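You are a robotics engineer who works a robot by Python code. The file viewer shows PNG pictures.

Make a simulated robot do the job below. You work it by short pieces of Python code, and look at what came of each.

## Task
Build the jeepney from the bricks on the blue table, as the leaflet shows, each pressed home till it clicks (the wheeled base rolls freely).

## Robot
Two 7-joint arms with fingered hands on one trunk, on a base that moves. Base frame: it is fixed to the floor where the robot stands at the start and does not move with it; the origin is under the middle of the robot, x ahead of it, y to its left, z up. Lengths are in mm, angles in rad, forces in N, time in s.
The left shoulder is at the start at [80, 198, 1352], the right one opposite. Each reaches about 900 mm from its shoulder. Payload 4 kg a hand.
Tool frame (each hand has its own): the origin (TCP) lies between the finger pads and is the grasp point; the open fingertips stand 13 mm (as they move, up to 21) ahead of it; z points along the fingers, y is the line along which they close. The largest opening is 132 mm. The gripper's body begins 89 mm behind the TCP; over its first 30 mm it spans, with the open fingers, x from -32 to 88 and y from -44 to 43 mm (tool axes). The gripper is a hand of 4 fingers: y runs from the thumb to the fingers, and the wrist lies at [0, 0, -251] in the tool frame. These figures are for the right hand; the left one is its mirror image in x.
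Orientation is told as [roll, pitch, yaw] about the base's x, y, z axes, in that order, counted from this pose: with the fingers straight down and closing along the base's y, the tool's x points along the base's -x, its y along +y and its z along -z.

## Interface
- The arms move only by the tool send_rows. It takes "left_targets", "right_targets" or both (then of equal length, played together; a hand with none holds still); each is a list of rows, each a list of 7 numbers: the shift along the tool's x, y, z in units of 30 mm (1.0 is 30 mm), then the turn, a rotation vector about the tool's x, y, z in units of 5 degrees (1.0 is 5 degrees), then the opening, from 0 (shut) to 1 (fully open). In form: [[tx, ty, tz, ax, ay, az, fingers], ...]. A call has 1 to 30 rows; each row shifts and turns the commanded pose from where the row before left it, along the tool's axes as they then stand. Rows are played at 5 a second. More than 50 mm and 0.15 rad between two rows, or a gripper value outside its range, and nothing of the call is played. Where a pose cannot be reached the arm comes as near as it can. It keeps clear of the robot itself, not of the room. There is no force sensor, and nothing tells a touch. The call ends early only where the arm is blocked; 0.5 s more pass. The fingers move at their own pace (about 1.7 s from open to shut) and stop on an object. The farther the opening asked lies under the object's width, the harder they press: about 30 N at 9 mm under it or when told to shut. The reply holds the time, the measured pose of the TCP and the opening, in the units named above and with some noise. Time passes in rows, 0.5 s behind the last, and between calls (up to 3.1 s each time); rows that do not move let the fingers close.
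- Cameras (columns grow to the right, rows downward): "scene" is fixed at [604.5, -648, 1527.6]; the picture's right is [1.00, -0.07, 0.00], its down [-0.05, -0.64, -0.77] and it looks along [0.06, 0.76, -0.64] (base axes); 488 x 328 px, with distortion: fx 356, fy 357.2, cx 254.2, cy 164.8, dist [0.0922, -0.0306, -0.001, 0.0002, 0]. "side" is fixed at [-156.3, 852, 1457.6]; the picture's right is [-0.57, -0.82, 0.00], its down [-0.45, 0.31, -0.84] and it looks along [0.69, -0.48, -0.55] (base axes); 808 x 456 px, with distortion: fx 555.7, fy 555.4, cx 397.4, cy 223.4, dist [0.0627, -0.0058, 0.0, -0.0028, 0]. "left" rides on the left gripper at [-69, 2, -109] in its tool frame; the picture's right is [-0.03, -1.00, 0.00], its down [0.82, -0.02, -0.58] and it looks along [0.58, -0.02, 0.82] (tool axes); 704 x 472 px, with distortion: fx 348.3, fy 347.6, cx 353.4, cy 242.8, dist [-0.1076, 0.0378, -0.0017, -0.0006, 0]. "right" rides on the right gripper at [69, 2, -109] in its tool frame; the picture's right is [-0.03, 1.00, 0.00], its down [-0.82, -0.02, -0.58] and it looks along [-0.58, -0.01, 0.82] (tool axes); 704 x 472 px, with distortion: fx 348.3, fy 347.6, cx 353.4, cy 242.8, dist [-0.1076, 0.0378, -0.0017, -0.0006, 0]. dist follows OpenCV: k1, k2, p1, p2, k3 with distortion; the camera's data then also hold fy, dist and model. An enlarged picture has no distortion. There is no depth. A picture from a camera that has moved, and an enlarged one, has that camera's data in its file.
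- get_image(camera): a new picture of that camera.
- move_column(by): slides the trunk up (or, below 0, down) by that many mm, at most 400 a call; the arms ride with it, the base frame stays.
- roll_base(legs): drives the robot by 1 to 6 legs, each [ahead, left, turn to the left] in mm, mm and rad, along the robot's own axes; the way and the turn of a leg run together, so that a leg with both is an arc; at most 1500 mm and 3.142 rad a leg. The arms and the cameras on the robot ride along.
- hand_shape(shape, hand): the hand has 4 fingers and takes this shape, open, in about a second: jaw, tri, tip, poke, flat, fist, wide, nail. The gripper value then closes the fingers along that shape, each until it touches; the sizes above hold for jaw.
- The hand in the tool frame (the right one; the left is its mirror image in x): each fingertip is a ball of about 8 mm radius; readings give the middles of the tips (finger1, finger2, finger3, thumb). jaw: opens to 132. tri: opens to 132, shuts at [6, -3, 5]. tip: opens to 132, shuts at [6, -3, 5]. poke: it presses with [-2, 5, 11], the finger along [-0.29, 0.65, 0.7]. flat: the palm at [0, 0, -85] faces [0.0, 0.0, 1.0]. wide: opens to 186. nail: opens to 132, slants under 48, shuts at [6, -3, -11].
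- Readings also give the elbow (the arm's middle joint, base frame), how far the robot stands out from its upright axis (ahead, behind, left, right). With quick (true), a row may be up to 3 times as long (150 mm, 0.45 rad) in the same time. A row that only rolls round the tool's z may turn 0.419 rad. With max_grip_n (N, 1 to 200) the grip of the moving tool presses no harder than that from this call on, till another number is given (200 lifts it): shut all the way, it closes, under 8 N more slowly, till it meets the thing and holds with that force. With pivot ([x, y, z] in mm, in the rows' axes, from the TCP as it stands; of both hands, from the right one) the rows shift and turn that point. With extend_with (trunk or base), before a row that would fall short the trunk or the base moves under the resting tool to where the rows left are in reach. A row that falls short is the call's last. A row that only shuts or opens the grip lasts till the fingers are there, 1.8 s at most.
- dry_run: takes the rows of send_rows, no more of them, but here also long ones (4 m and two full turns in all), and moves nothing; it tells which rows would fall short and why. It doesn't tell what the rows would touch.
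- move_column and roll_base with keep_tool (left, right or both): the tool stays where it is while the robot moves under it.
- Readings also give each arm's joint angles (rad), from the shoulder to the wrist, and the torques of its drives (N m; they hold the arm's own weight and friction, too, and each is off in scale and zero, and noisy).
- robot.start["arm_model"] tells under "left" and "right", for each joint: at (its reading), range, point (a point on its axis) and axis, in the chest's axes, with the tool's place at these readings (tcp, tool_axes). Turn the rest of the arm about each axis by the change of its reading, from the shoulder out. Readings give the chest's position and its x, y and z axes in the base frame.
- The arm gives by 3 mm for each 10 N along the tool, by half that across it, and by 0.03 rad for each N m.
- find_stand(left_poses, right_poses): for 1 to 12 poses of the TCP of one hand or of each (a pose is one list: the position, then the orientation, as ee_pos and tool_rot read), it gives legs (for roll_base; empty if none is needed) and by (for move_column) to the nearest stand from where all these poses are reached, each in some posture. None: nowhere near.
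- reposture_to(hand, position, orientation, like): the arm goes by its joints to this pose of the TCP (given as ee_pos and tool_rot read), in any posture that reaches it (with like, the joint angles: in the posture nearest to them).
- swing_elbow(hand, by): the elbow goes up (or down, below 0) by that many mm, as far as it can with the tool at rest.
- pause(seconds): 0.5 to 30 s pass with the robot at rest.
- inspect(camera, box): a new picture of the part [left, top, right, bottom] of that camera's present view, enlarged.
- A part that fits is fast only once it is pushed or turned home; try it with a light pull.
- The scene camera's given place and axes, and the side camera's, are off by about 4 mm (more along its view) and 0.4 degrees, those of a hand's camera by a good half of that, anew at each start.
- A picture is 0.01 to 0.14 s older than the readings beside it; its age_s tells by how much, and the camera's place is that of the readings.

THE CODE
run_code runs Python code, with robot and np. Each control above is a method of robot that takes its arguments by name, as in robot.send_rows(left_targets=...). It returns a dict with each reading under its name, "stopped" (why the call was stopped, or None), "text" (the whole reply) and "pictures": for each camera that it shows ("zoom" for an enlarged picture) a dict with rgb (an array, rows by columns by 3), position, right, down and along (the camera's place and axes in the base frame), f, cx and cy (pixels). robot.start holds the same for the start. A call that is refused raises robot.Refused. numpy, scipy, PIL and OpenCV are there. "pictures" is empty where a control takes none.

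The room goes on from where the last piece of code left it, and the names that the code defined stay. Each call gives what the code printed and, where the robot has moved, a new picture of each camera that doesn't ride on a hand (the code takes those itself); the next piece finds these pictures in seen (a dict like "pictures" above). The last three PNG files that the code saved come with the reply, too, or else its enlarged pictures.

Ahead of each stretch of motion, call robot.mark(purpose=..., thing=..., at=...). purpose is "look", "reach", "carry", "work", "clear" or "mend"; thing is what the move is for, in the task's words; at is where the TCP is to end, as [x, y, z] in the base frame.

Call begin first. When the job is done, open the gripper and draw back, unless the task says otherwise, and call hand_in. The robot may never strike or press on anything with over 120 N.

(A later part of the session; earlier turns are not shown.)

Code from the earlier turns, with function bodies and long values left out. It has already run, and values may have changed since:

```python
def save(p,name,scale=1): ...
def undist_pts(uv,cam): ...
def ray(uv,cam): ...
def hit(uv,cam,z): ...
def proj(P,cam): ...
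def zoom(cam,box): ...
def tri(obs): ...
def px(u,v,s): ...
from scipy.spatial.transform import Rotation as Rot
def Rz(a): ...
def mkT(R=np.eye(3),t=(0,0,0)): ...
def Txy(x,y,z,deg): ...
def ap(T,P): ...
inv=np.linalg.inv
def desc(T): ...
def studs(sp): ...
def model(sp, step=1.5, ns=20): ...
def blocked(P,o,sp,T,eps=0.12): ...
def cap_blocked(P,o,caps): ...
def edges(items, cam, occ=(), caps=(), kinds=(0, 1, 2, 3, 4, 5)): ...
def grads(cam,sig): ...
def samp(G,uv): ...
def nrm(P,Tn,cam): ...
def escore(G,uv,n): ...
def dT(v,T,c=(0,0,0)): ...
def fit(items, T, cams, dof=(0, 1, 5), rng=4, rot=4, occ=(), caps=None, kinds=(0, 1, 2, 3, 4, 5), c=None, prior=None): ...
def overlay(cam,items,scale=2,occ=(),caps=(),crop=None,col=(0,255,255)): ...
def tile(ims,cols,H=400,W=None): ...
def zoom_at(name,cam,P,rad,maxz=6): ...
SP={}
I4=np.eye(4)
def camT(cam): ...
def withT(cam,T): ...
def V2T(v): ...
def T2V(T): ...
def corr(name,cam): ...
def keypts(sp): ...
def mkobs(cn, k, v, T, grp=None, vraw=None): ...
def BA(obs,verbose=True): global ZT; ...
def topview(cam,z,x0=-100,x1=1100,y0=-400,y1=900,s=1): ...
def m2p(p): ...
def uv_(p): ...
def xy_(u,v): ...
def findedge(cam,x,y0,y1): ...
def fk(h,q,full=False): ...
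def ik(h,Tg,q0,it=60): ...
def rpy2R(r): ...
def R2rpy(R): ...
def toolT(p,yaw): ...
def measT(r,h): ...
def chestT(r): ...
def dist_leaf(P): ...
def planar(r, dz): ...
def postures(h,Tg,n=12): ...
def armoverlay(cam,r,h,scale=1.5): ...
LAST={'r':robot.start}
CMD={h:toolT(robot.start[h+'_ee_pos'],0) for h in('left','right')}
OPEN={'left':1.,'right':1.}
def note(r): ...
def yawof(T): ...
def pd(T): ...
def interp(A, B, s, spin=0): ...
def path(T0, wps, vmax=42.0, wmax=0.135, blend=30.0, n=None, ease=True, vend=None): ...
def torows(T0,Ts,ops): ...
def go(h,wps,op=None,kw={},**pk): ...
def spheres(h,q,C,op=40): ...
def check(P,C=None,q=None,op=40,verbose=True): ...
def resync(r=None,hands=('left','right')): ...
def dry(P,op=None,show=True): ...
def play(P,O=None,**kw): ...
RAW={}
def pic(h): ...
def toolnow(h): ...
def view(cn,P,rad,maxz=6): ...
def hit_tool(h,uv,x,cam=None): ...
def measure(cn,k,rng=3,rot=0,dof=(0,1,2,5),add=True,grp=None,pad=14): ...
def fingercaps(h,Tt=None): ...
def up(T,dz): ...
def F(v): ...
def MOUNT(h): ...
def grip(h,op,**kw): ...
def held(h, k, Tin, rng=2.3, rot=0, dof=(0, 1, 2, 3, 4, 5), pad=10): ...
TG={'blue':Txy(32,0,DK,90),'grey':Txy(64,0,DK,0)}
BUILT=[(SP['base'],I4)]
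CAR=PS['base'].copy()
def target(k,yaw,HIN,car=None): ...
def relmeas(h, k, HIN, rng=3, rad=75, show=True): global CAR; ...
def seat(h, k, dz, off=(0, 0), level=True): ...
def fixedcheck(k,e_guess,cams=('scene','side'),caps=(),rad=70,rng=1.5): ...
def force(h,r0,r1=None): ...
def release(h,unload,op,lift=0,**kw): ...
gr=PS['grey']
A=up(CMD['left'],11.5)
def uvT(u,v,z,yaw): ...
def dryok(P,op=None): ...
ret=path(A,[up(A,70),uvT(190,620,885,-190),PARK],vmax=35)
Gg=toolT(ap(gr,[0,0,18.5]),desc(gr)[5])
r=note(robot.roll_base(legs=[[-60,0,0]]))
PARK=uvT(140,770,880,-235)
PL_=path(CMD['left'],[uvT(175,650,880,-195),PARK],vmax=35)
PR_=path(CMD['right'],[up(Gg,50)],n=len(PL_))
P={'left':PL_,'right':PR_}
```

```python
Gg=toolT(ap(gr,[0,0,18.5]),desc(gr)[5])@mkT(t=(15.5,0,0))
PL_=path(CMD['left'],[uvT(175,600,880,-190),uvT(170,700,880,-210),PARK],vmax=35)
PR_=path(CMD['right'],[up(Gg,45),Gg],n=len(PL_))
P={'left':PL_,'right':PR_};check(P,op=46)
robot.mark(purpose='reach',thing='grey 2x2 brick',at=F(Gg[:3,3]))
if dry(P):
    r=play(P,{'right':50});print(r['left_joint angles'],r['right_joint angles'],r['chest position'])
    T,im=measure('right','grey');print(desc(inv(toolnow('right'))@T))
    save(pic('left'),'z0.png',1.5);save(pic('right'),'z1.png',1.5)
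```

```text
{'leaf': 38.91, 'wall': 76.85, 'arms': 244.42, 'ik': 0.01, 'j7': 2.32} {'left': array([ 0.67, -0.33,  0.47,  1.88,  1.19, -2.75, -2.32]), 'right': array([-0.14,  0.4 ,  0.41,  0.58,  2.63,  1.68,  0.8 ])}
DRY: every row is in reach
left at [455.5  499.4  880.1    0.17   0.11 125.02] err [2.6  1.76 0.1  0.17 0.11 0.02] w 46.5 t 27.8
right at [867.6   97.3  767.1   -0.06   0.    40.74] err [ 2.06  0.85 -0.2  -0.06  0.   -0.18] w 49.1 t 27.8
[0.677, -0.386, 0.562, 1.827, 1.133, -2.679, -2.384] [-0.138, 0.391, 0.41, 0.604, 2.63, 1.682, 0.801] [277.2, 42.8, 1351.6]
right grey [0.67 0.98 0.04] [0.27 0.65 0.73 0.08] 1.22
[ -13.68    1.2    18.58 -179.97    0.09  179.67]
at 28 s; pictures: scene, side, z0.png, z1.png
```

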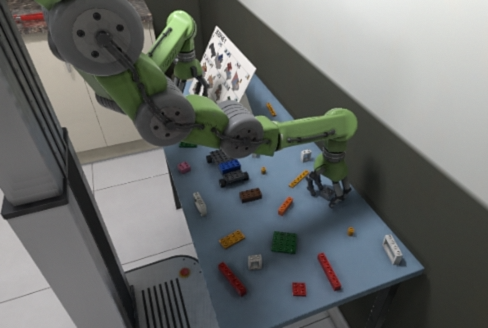

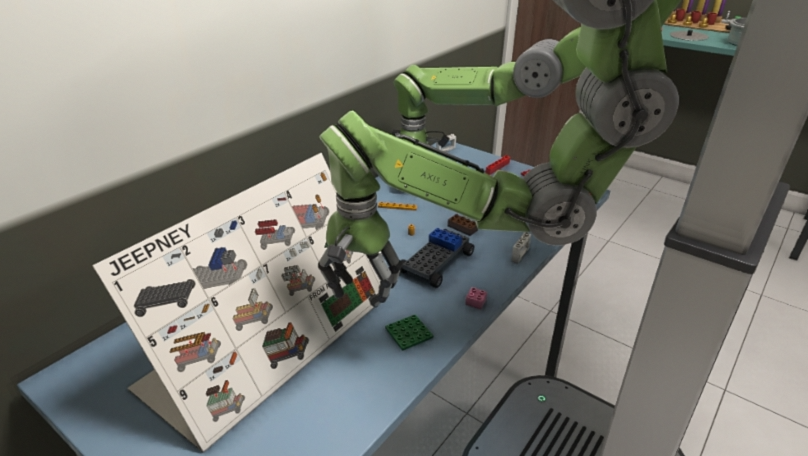

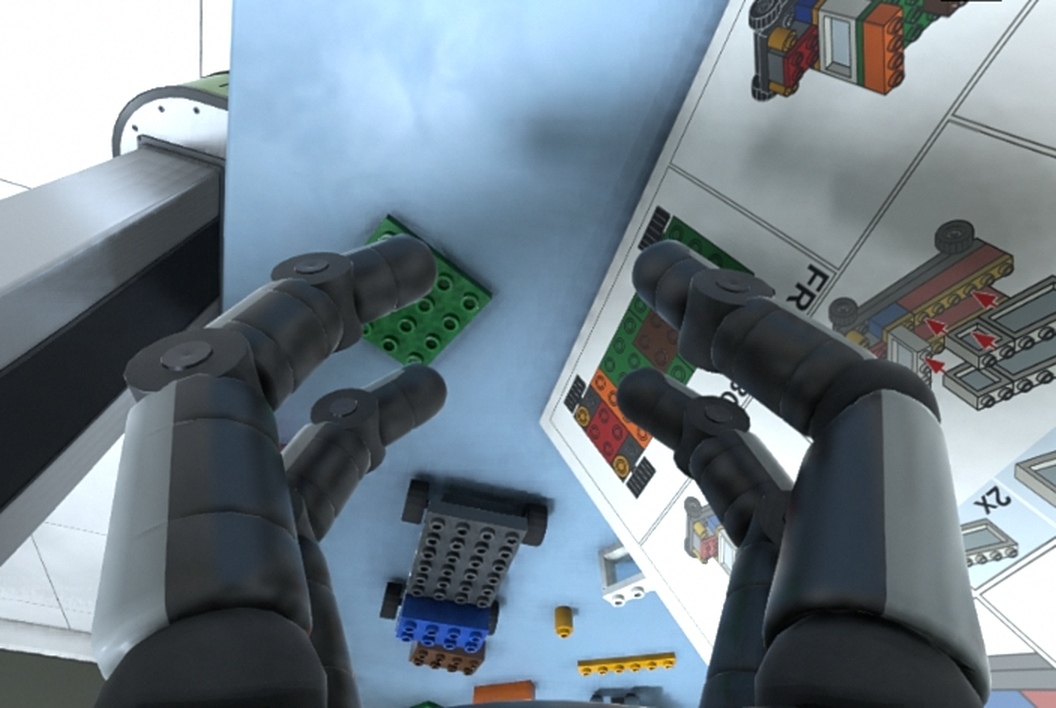

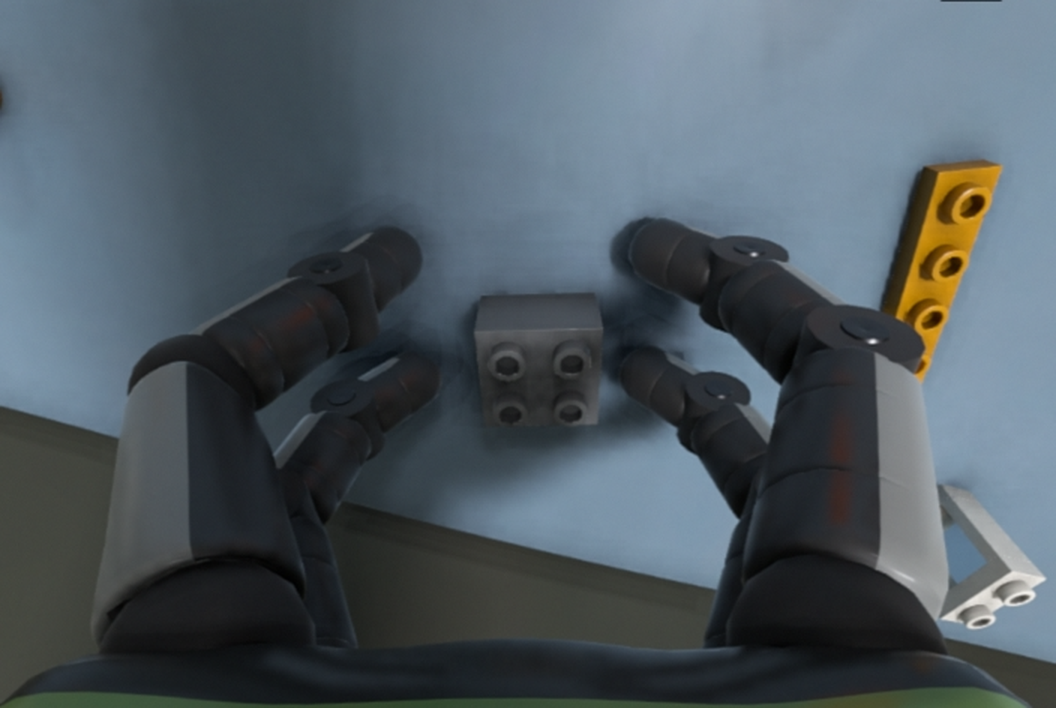

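```python
def blend(h,a=.6):
    m=measT(LAST['r'],h);c=toolnow(h);p=.6*m[:3,3]+.4*c[:3,3];T=CMD[h].copy();T[:3,3]+=a*(p-T[:3,3])
    T[:3,:3]=interp(T,c,a)[:3,:3];CMD[h]=T
blend('right');blend('left')
HIN=inv(toolnow('right'))@T
A=CMD['right']@mkT(t=(1.3,.5,0));HIN=mkT(t=(-1.3,-.5,0))@HIN
r=play({'right':[A,A]},{'right':[44,20]});print(r['right_fingertips'])
HIN,im=held('right','grey',HIN);save(im,'z0.png');save(RAW['right'],'z1.png',1.5)
```

```text
right at [866.9   96.   765.3   -0.06   0.    40.74] err [ 1.26 -0.61 -1.95 -0.04 -0.05 -0.  ] w 21.5 t 29.3
[[18.0, 4.9, -0.9], [-18.5, 21.1, 4.3], [-18.3, -21.1, 4.1], [18.5, -6.6, -0.2]]
grey in hand [-13.38  -1.44  16.04] [-179.89    0.16 -179.62] 1.27
at 29 s; pictures: scene, side, z0.png, z1.png
```

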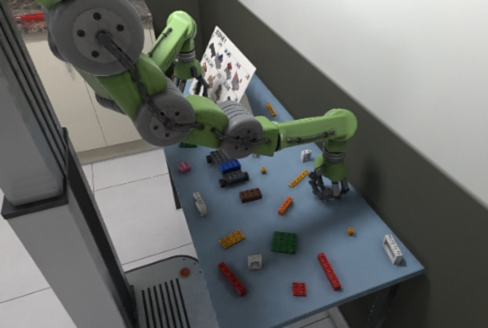

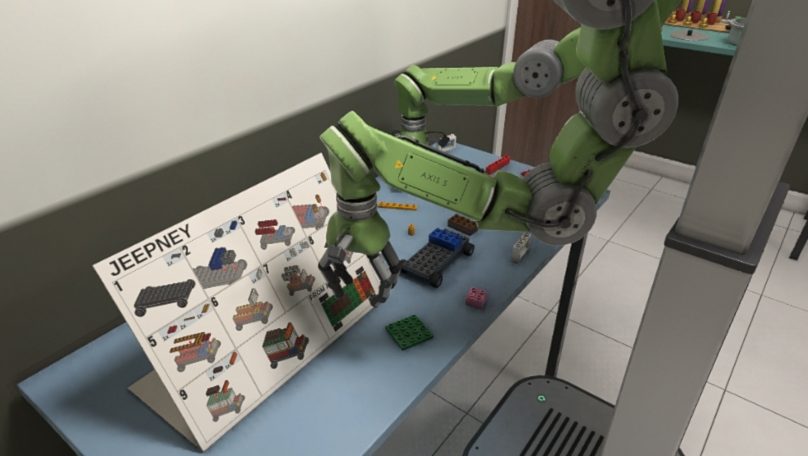

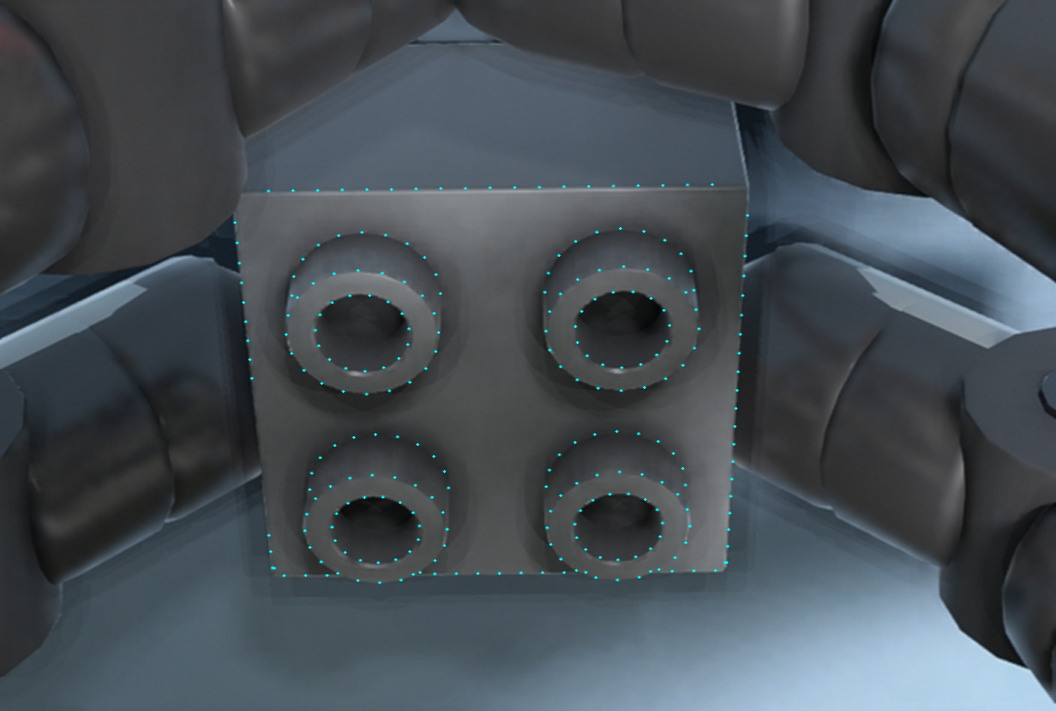

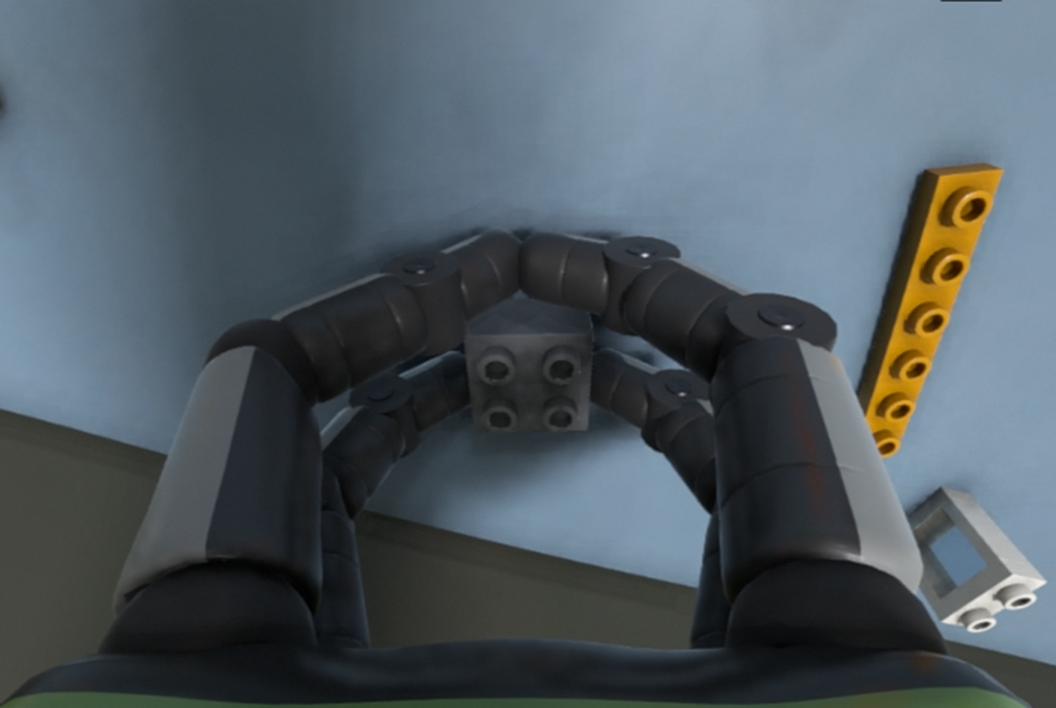

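```python
def armcaps():
    r=LAST['r'];caps=[]
    for h in('left','right'):
        S=spheres(h,np.array(r[h+'_joint angles']),chestT(r))
        caps+=[(s[:3],s[3]*(1.15 if s[3]>30 else 1)) for s in S if s[3]>13]+fingercaps(h)
    return caps
def carpose(rng=4,cams=('scene','side'),rot=1.5,show=None,occ=()):
    global CAR
    caps=armcaps();vs=[view(c,ap(CAR,[0,0,45]),85)[0] for c in cams]
    T,s=fit(BUILT,CAR,vs,rng=rng,rot=rot,caps=[caps]*len(vs),occ=occ)
    print('car',desc(T)[[0,1,5]],'moved',T2V(inv(CAR)@T)[[0,1,5]],round(s,2))
    if s>.9: CAR=T
    if show: save(tile([overlay(v,[(sp,T@Tr) for sp,Tr in BUILT],1.5,caps=caps,occ=occ) for v in vs],2,560,850),show)
carpose(show='z1.png')
G=target('grey',110,HIN);print(pd(G))
robot.mark(purpose='carry',thing='grey 2x2 brick',at=F(G[:3,3]))
A=CMD['right'];P={'right':path(A,[up(A,85),up(G,65),up(G,26)])}
check(P,op=32)
if dry(P):
    r=play(P);print(r['right_joint angles'],r['right_fingertips']);R_free=r
    HIN,CinT,Tc=relmeas('right','grey',HIN,rng=4.5)
```

```text
car [571.53 247.39 -70.01] moved [-0.69 -0.17 -0.13] 1.46
[596.67 174.23 796.94  -0.11   0.16 110.37]
{'leaf': 200.11, 'wall': 76.54, 'arms': 197.43, 'ik': 0.02, 'j7': 0.76} {'right': array([-0.71, -0.48,  1.04,  1.11,  2.44,  2.06, -0.03])}
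DRY: every row is in reach
right at [598.8  175.6  821.3   -0.06   0.29 110.41] err [ 2.13  1.37 -1.64  0.05  0.12  0.04] w 20.7 t 32.4
[-0.703, -0.473, 1.028, 1.117, 2.442, 2.061, -0.04] [[18.2, 18.1, 5.0], [-17.7, 20.6, 6.4], [-18.3, -21.1, 5.5], [17.8, -18.2, 4.5]]
grey in hand [-13.69  -1.44  17.8 ] [-179.69    0.55 -179.72] 1.59
car moved [-1.06  1.78  0.21  0.    0.    0.  ] 1.51 
part vs seat [-0.85  0.07 22.87  0.16 -0.43  0.2 ] 
       (6dof) [-0.71  0.06 22.54  0.17 -0.55  0.19] 1.51
at 32 s; pictures: scene, side, z1.png, z0.png
```

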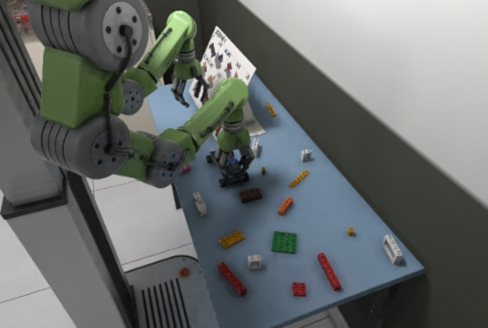

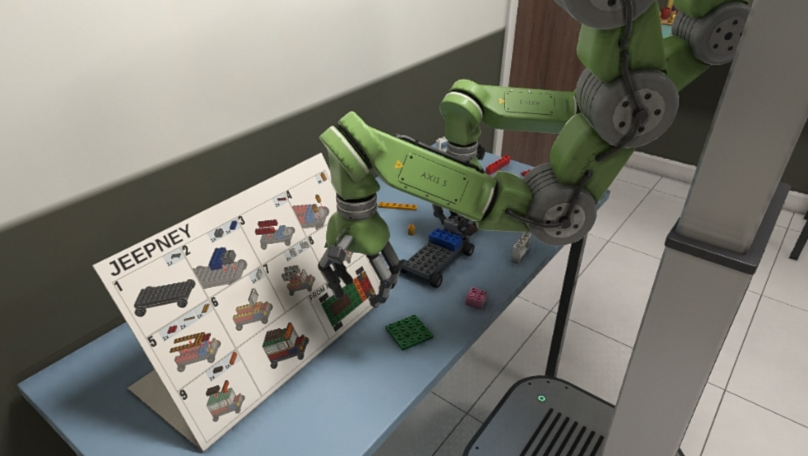

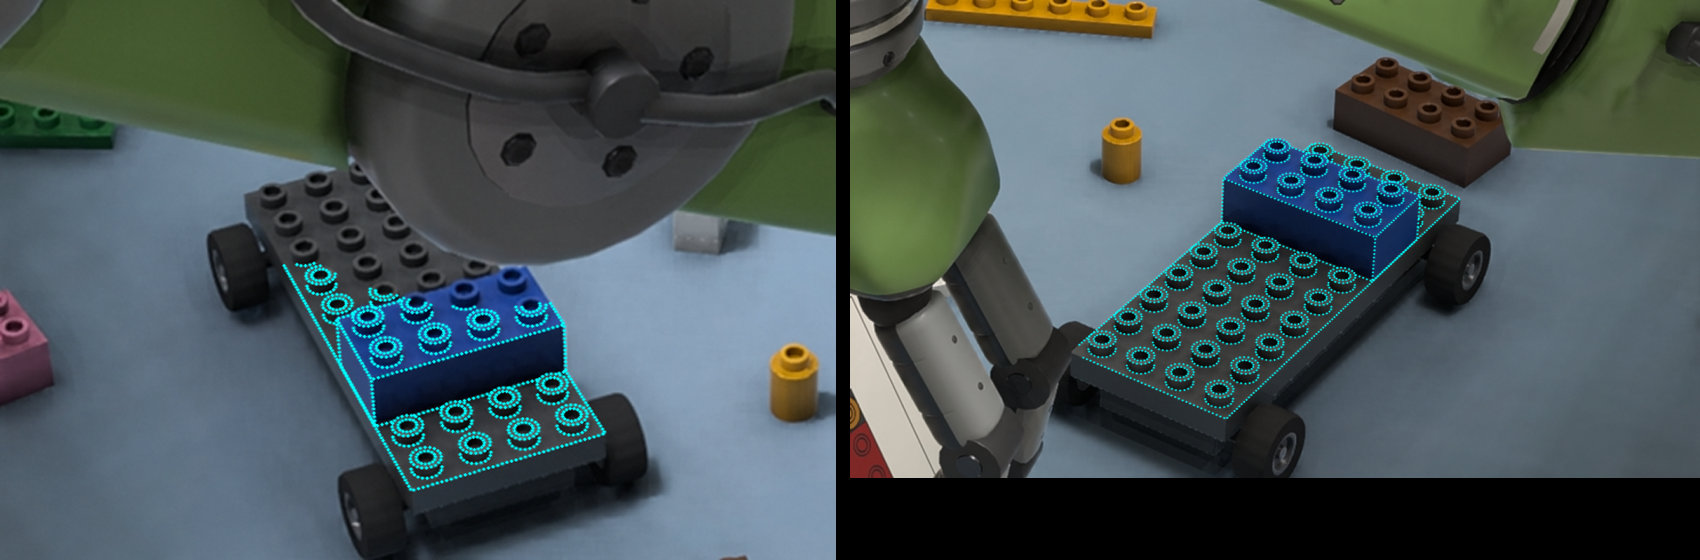

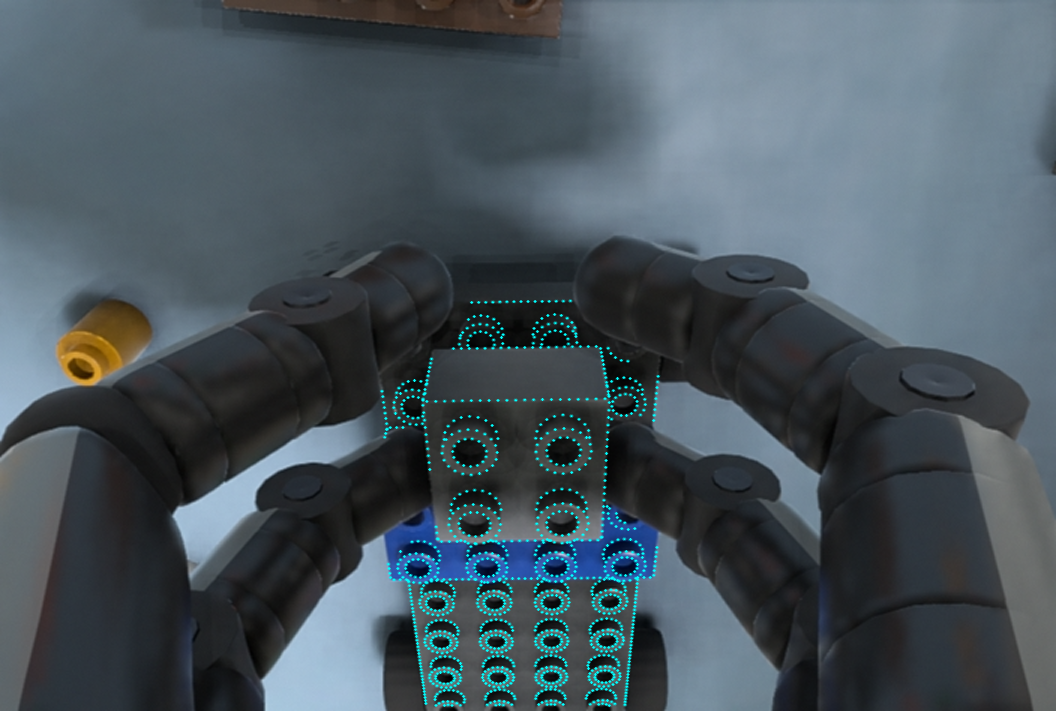

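```python
def seat(h,k,dz,off=(0,0)):
    return CMD[h]@CinT@mkT(t=(off[0],off[1],dz))@TG[k]@inv(HIN)
def relerr(k,Tc_,Tp):
    Rr=mkT(TG[k][:3,:3]);return T2V(Rr@inv(Tc_@TG[k])@Tp@inv(Rr))
def relmeas(h,k,rng=2.3,rad=75,show='z0.png',hr=1.5):
    global HIN,CinT,ERR,Tc
    HIN,im1=held(h,k,HIN,rng=hr)
    Tt=toolnow(h);v,vr=view(h,ap(CAR@TG[k],[0,0,0]),rad);caps=[fingercaps(h,Tt)];occ=[(SP[k],Tt@HIN)]
    cc=TG[k][:3,3]
    T,s=fit(BUILT,CAR,[v],dof=(0,1,5),rng=rng,rot=0,occ=occ,caps=caps,c=cc)
    T,s=fit(BUILT,T,[v],dof=(0,1,2,5),rng=0,occ=occ,caps=caps,c=cc)
    T6,s6=fit(BUILT,T,[v],dof=(0,1,2,3,4,5),rng=0,occ=occ,caps=caps,c=cc)
    ERR=relerr(k,T,Tt@HIN)
    print('car moved',T2V(inv(CAR)@T)[[0,1,2,5]],round(s,2),'tilt6',T2V(inv(CAR)@T6)[3:5],'\npart vs seat (car axes)',ERR,'\n       (6dof)          ',relerr(k,T6,Tt@HIN),round(s6,2))
    if show: save(overlay(v,[(sp,T@Tr) for sp,Tr in BUILT]+occ,1.3,caps=caps[0]),show)
    CinT=inv(Tt)@T;Tc=T
r=play({'right':[seat('right','grey',z,(x,0)) for z,x in((21,1.2),(16,1.2),(10,1.0),(6.5,.7))]});R_free=r
relmeas('right','grey')
```

```text
right at [598.2  172.4  806.     0.23   0.52 110.47] err [ 1.66 -2.08 -0.67  0.49 -0.08  0.29] w 20.6 t 34.3
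grey in hand [-13.64  -1.59  17.58] [-179.78    0.39 -179.62] 1.61
car moved [-0.94  1.93 -0.04  0.07] 1.6 tilt6 [-0.04 -0.19] 
part vs seat (car axes) [ 1.78 -1.52  7.68 -0.34 -0.24  0.06] 
       (6dof)           [ 1.4  -1.53  7.09 -0.3  -0.06  0.06] 1.61
at 34 s; pictures: scene, side, z0.png
```

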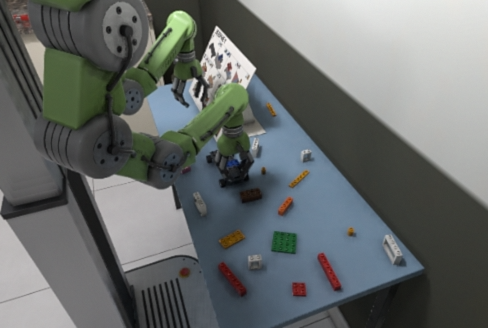

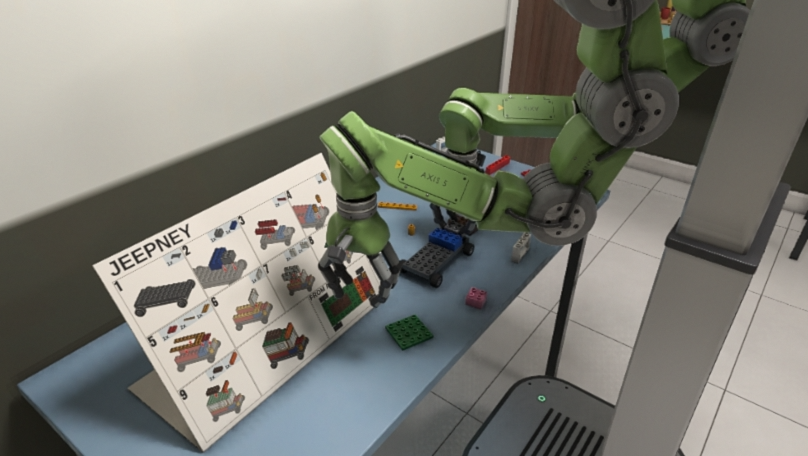

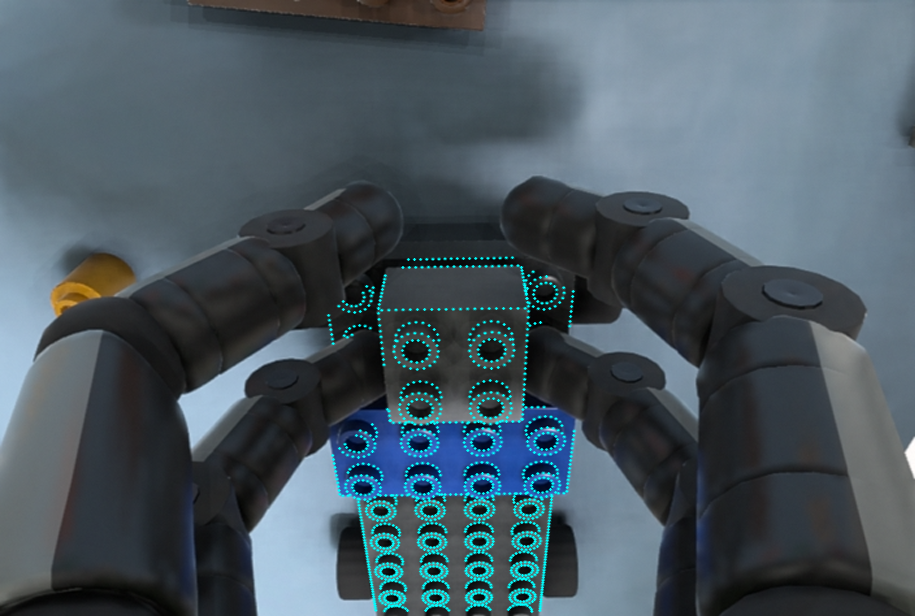

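```python
r=play({'right':[seat('right','grey',z,(.3,0)) for z in (6.8,6)]});R_free=r
relmeas('right','grey')
def fixedcheck(k,cams=('scene','side'),rad=70,rng=1.5,show='z1.png',dof=(0,1,2,3,4,5),Tp=None,prng=0):
    caps=armcaps();vs=[view(c,ap(CAR@TG[k],[0,0,5]),rad)[0] for c in cams];cp=[caps]*len(vs)
    rel=inv(CinT)@HIN if Tp is None else Tp
    T,s=fit(BUILT,CAR,vs,dof=(0,1,5),rng=rng,rot=0,occ=[(SP[k],CAR@rel)],caps=cp,c=TG[k][:3,3])
    Tp,s2=fit([(SP[k],I4)],T@rel,vs,dof=dof,rng=prng,rot=0,occ=[(sp,T@Tr) for sp,Tr in BUILT],caps=cp)
    print('fixed cams: car',T2V(inv(CAR)@T)[[0,1,5]],round(s,2),'part vs seat',relerr(k,T,Tp),round(s2,2))
    if show: save(tile([overlay(v,[(sp,T@Tr) for sp,Tr in BUILT]+[(SP[k],Tp)],1.5,caps=caps) for v in vs],len(vs),500,750),show)
fixedcheck('grey',cams=('scene',),dof=(0,1,5))
```

```text
right at [599.6  173.6  804.2   -0.46   0.4  110.58] err [ 2.21 -2.68 -0.73  0.14  0.04  0.47] w 20.6 t 35.1
grey in hand [-13.66  -1.51  17.62] [-179.92    0.4  -179.65] 1.66
car moved [-1.82  1.06  0.66  0.05] 1.61 tilt6 [-0.03 -0.2 ] 
part vs seat (car axes) [ 1.12  0.18  6.13  0.36 -0.04  0.06] 
       (6dof)           [0.66 0.2  5.48 0.4  0.15 0.07] 1.62
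fixed cams: car [-0.27  0.04  0.14] 1.34 part vs seat [ 1.39 -0.    6.13  0.36 -0.04  0.11] 1.38
at 35 s; pictures: scene, side, z0.png, z1.png
```

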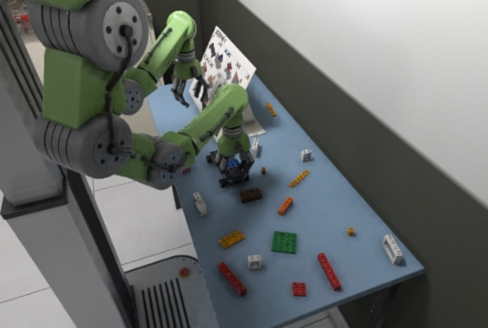

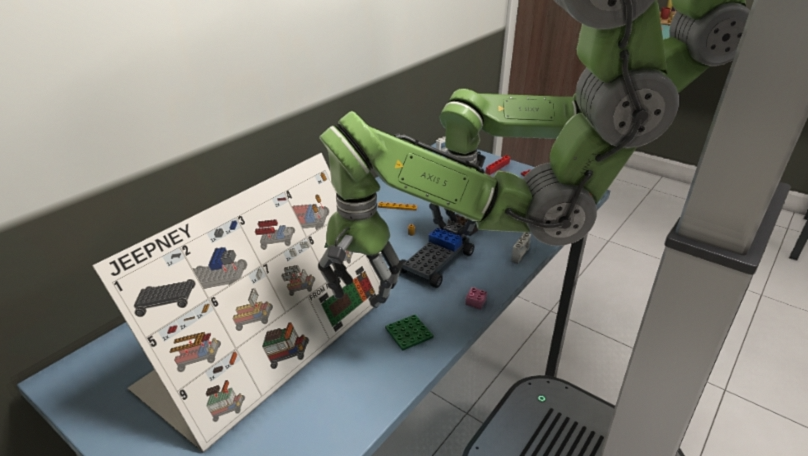

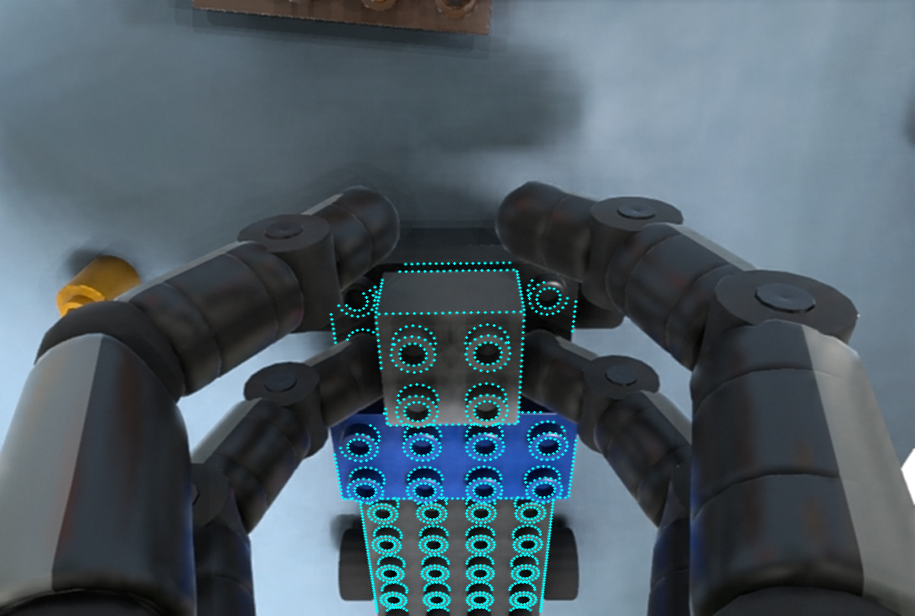

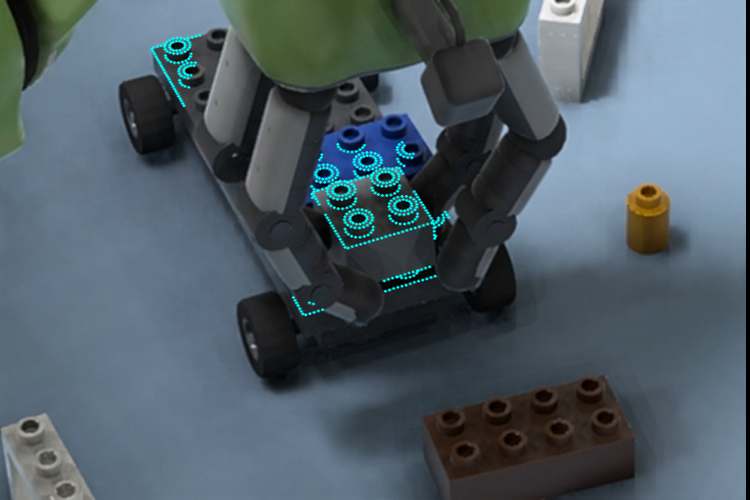

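```python
robot.mark(purpose='work',thing='grey 2x2 brick',at=F(seat('right','grey',0)[:3,3]))
r=play({'right':[seat('right','grey',z,(0,0)) for z in (5.6,4,2,0)]})
relmeas('right','grey');print('F',force('right',R_free))
```

```text
right at [597.5  176.2  801.1   -0.34   0.11 110.12] err [ 0.54 -1.11  2.3  -0.11 -0.2   0.08] w 20.6 t 36.4
grey in hand [-13.31  -1.4   16.83] [-179.68   -1.38 -179.78] 1.65
car moved [ 2.41  2.1  -0.07  0.28] 0.82 tilt6 [ 0.14 -0.7 ] 
part vs seat (car axes) [-4.99 -0.48  4.49 -0.05 -1.45 -0.24] 
       (6dof)           [-5.17 -0.19  3.15 -0.19 -0.75 -0.1 ] 0.85
F [-0.99 -0.66 -4.49]
at 36 s; pictures: scene, side, z0.png
```

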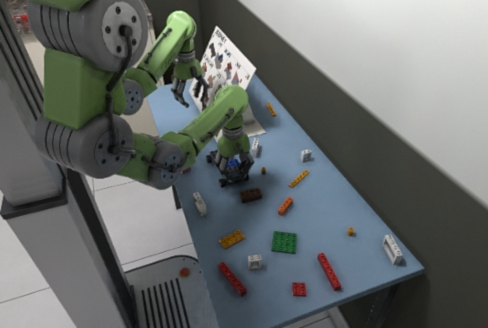

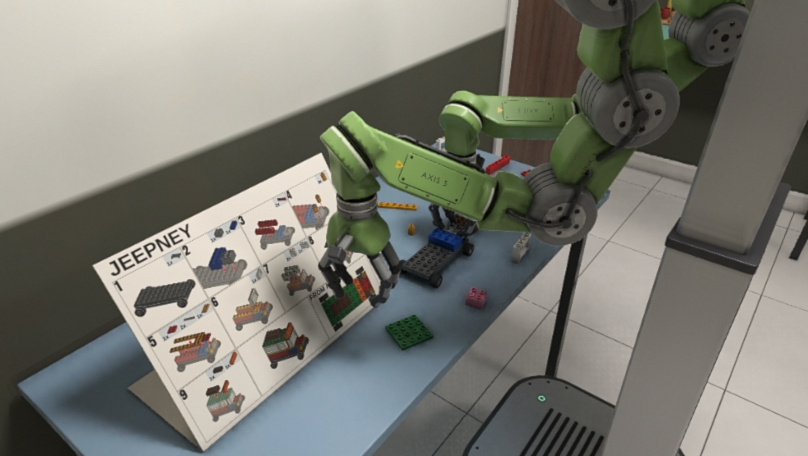

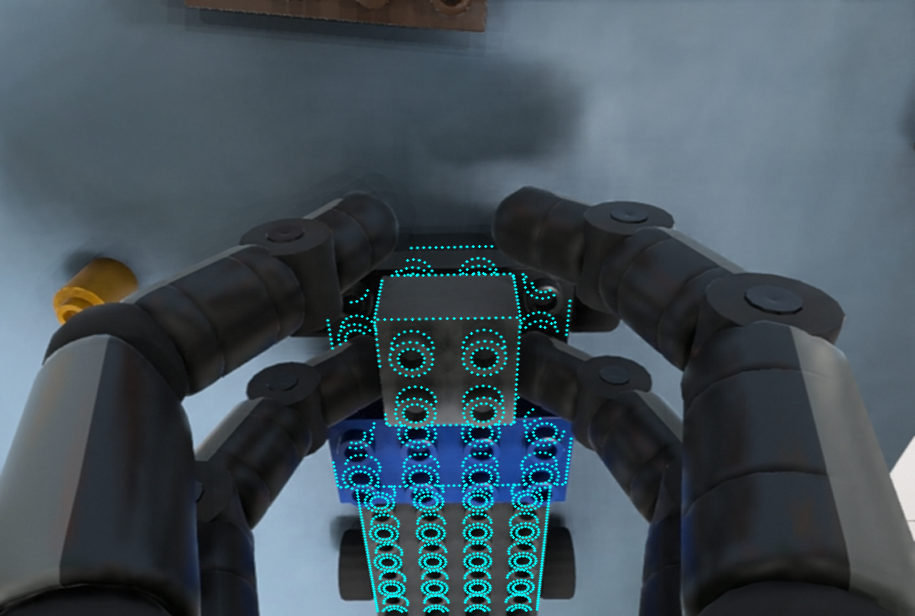

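```python
relmeas('right','grey',rng=6)
carpose(rng=4.5,occ=[(SP['grey'],toolnow('right')@HIN)])
```

```text
grey in hand [-13.35  -1.41  16.87] [-179.64   -1.29 -179.85] 1.65
car moved [-2.71  1.87  1.47  0.18] 1.6 tilt6 [-0.04 -0.08] 
part vs seat (car axes) [ 0.09 -0.14  2.91 -0.09 -1.36 -0.06] 
       (6dof)           [-0.13 -0.16  2.65 -0.05 -1.28 -0.07] 1.61
car [571.25 248.74 -69.83] moved [-1.36  0.19  0.19] 1.45
at 36 s; pictures: z0.png
```

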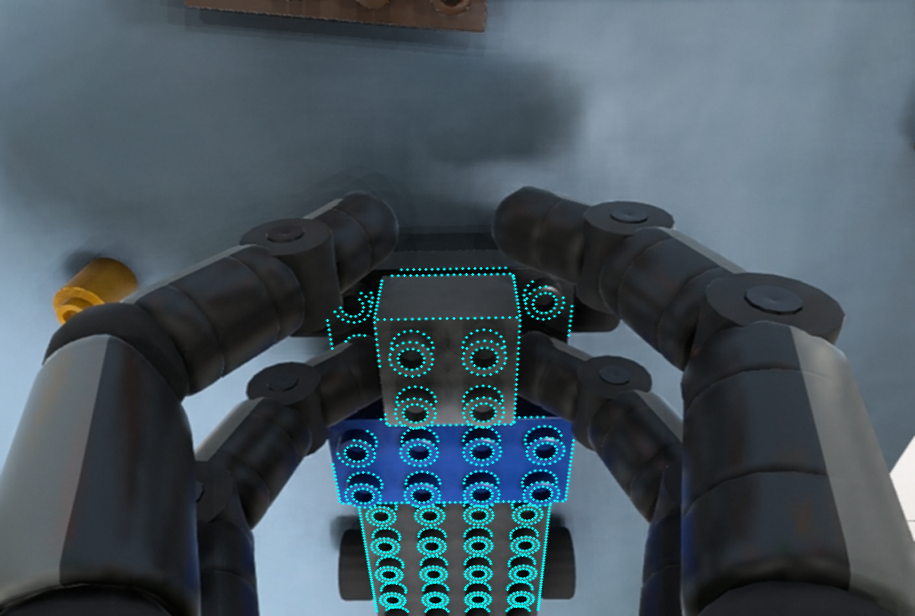

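```python
A=CMD['right'];r=play({'right':[up(A,-z) for z in (2,4,6,8)]})
relmeas('right','grey',rng=4.5);print('F',force('right',R_free),r['right_fingertips'])
```

```text
right at [597.3  177.8  799.6   -0.4   -0.46 110.24] err [ 0.34  0.49  8.8  -0.17 -0.77  0.19] w 21.3 t 37.6
grey in hand [-13.25  -0.93  15.81] [-179.41   -1.98 -179.82] 1.67
car moved [-2.89  1.11  0.28 -0.1 ] 1.6 tilt6 [-0.08 -0.22] 
part vs seat (car axes) [ 0.5  -0.07  3.21 -0.25 -1.53 -0.02] 
       (6dof)           [-0.13 -0.1   2.43 -0.17 -1.31 -0.04] 1.62
F [  2.49   0.92 -19.68] [[18.2, 18.1, 5.0], [-18.5, 20.7, 4.9], [-18.3, -20.1, 4.7], [17.8, -18.2, 4.5]]
at 38 s; pictures: scene, side, z0.png
```

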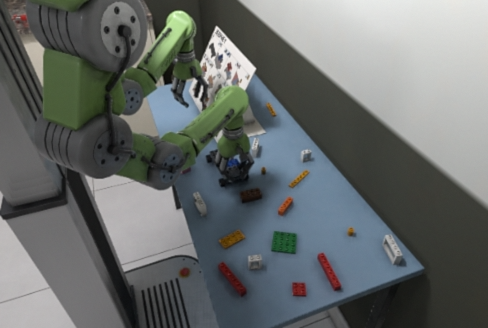

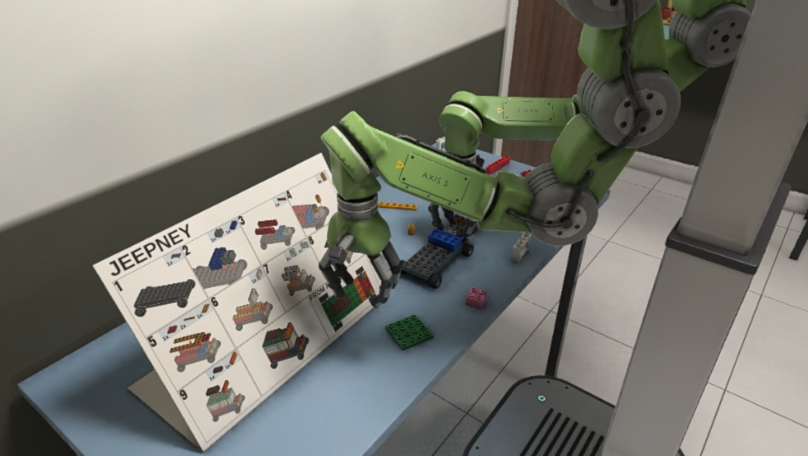

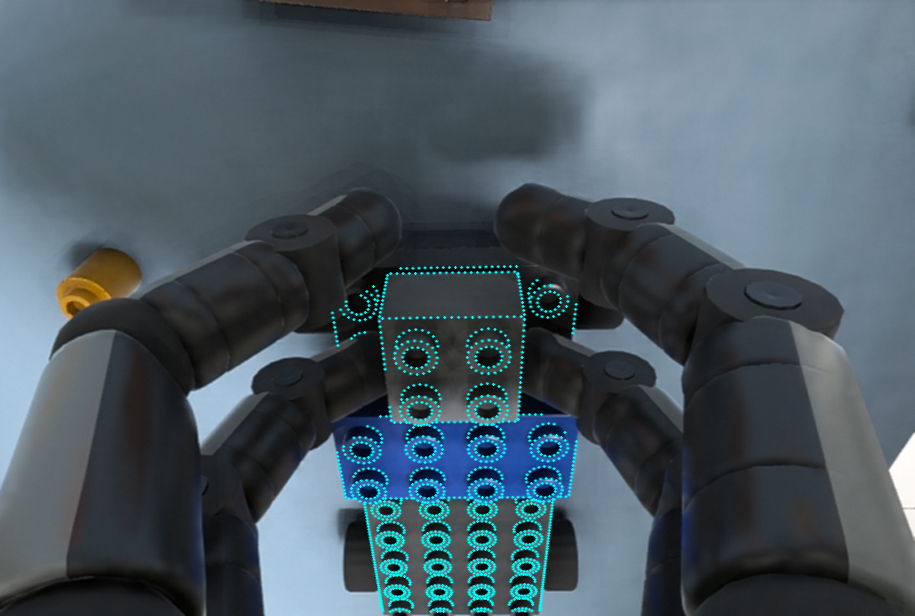

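```python
save(view('scene',ap(CAR,[64,0,45]),30)[0],'z0.png',2.4)
save(view('left',ap(CAR,[64,0,50]),40)[0],'z1.png',1.6)
save(view('right',ap(CAR,[64,0,45]),35)[0],'z2.png',1.6)
```

```text
at 38 s; pictures: z0.png, z1.png, z2.png
```

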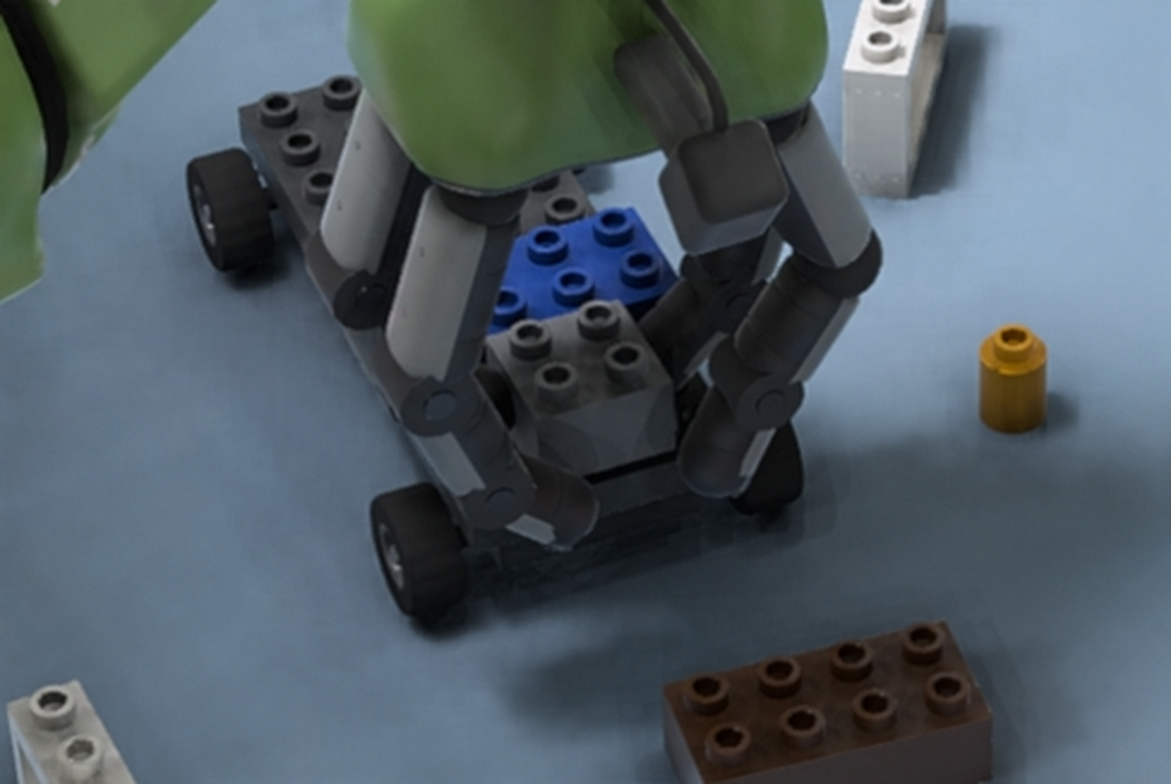

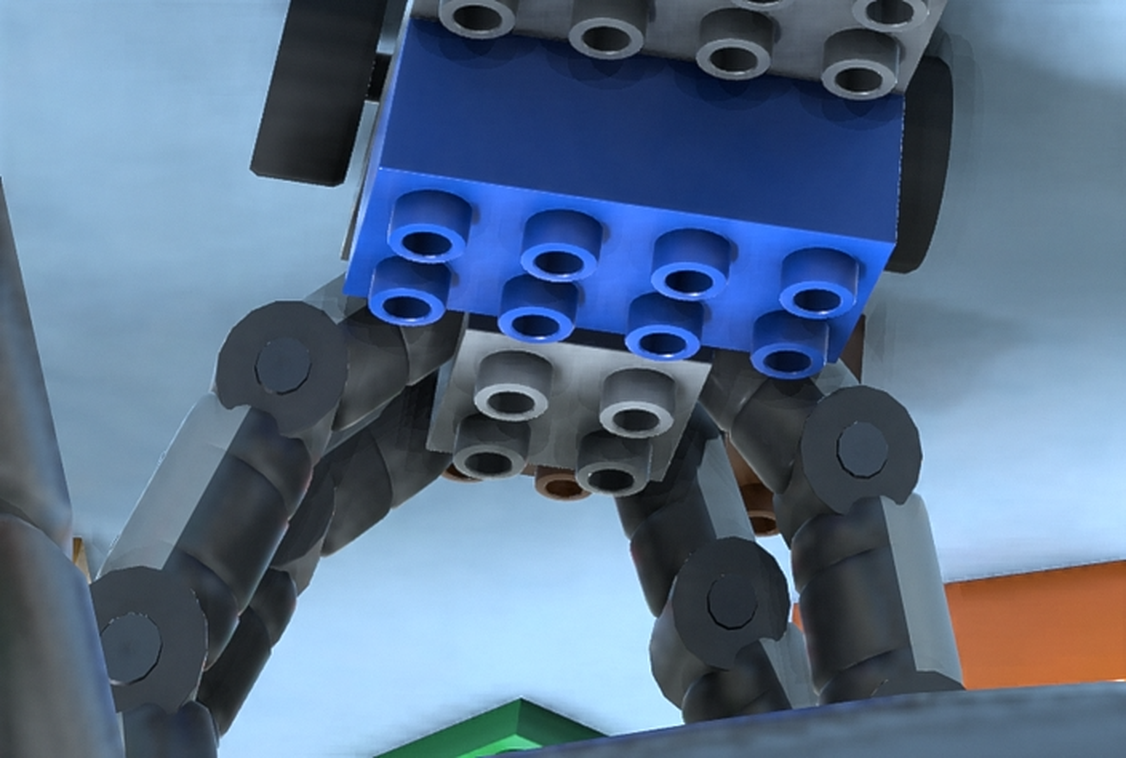

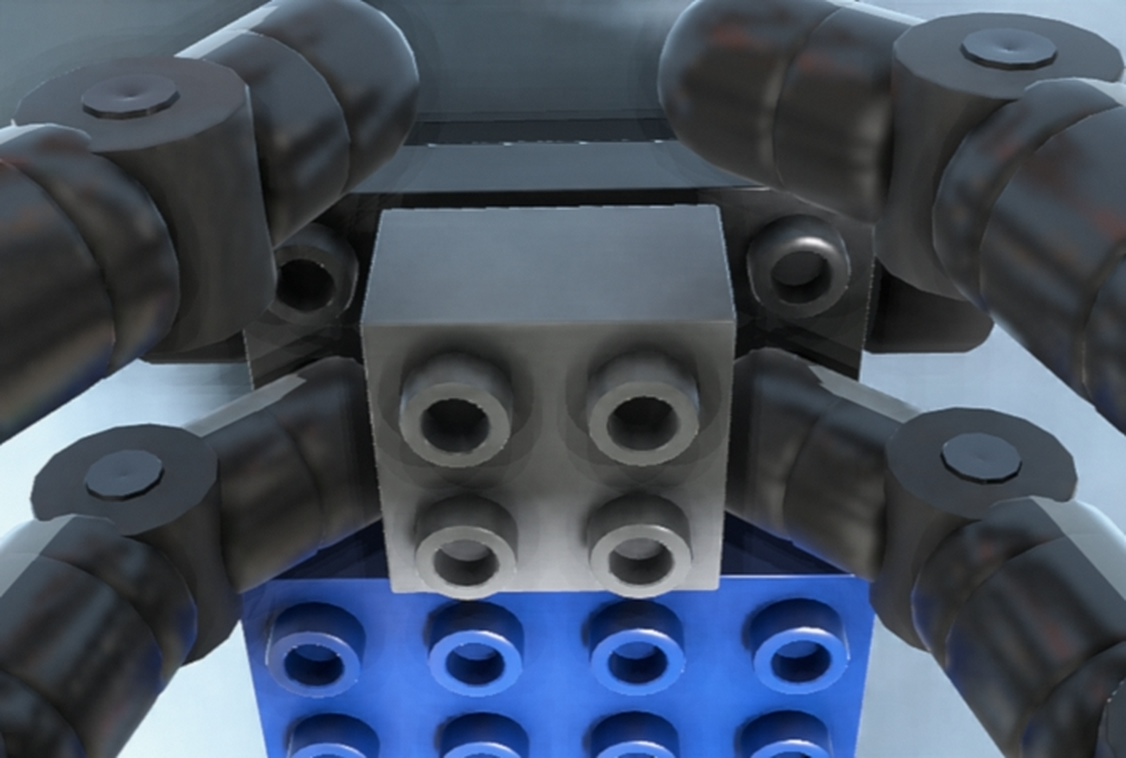

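```python
def rot_about(T,axis,deg,pt):
    R=Rot.from_rotvec(np.array(axis)/np.linalg.norm(axis)*np.radians(deg)).as_matrix();pt=np.array(pt)
    return mkT(R,pt-R@pt)@T
A=CMD['right'];pv=ap(up(A,8.8),[-18,0,5])
r=play({'right':[rot_about(up(A,-z),CAR[:3,1],a,pv) for z,a in ((0,1.2),(1.5,2.5),(3.5,2.5))]})
relmeas('right','grey',rng=4.5);print('F',force('right',R_free),r['right_fingertips'])
```

```text
right at [597.3  180.2  798.    -0.34  -3.04 110.29] err [ 0.46  2.58 11.47 -0.12 -0.85  0.25] w 21.0 t 38.7
grey in hand [-13.12  -0.74  15.51] [-179.55   -3.63 -179.78] 1.74
car moved [ 0.72  1.15 -0.09  0.09] 0.95 tilt6 [0.06 0.08] 
part vs seat (car axes) [-5.32 -0.4   3.6  -0.12 -0.44 -0.06] 
       (6dof)           [-5.25 -0.31  3.8  -0.19 -0.52 -0.02] 0.95
F [  2.13  -0.82 -22.76] [[18.2, 18.1, 5.0], [-18.5, 20.7, 4.9], [-18.3, -20.1, 4.7], [17.8, -18.2, 4.5]]
at 39 s; pictures: scene, side, z0.png
```

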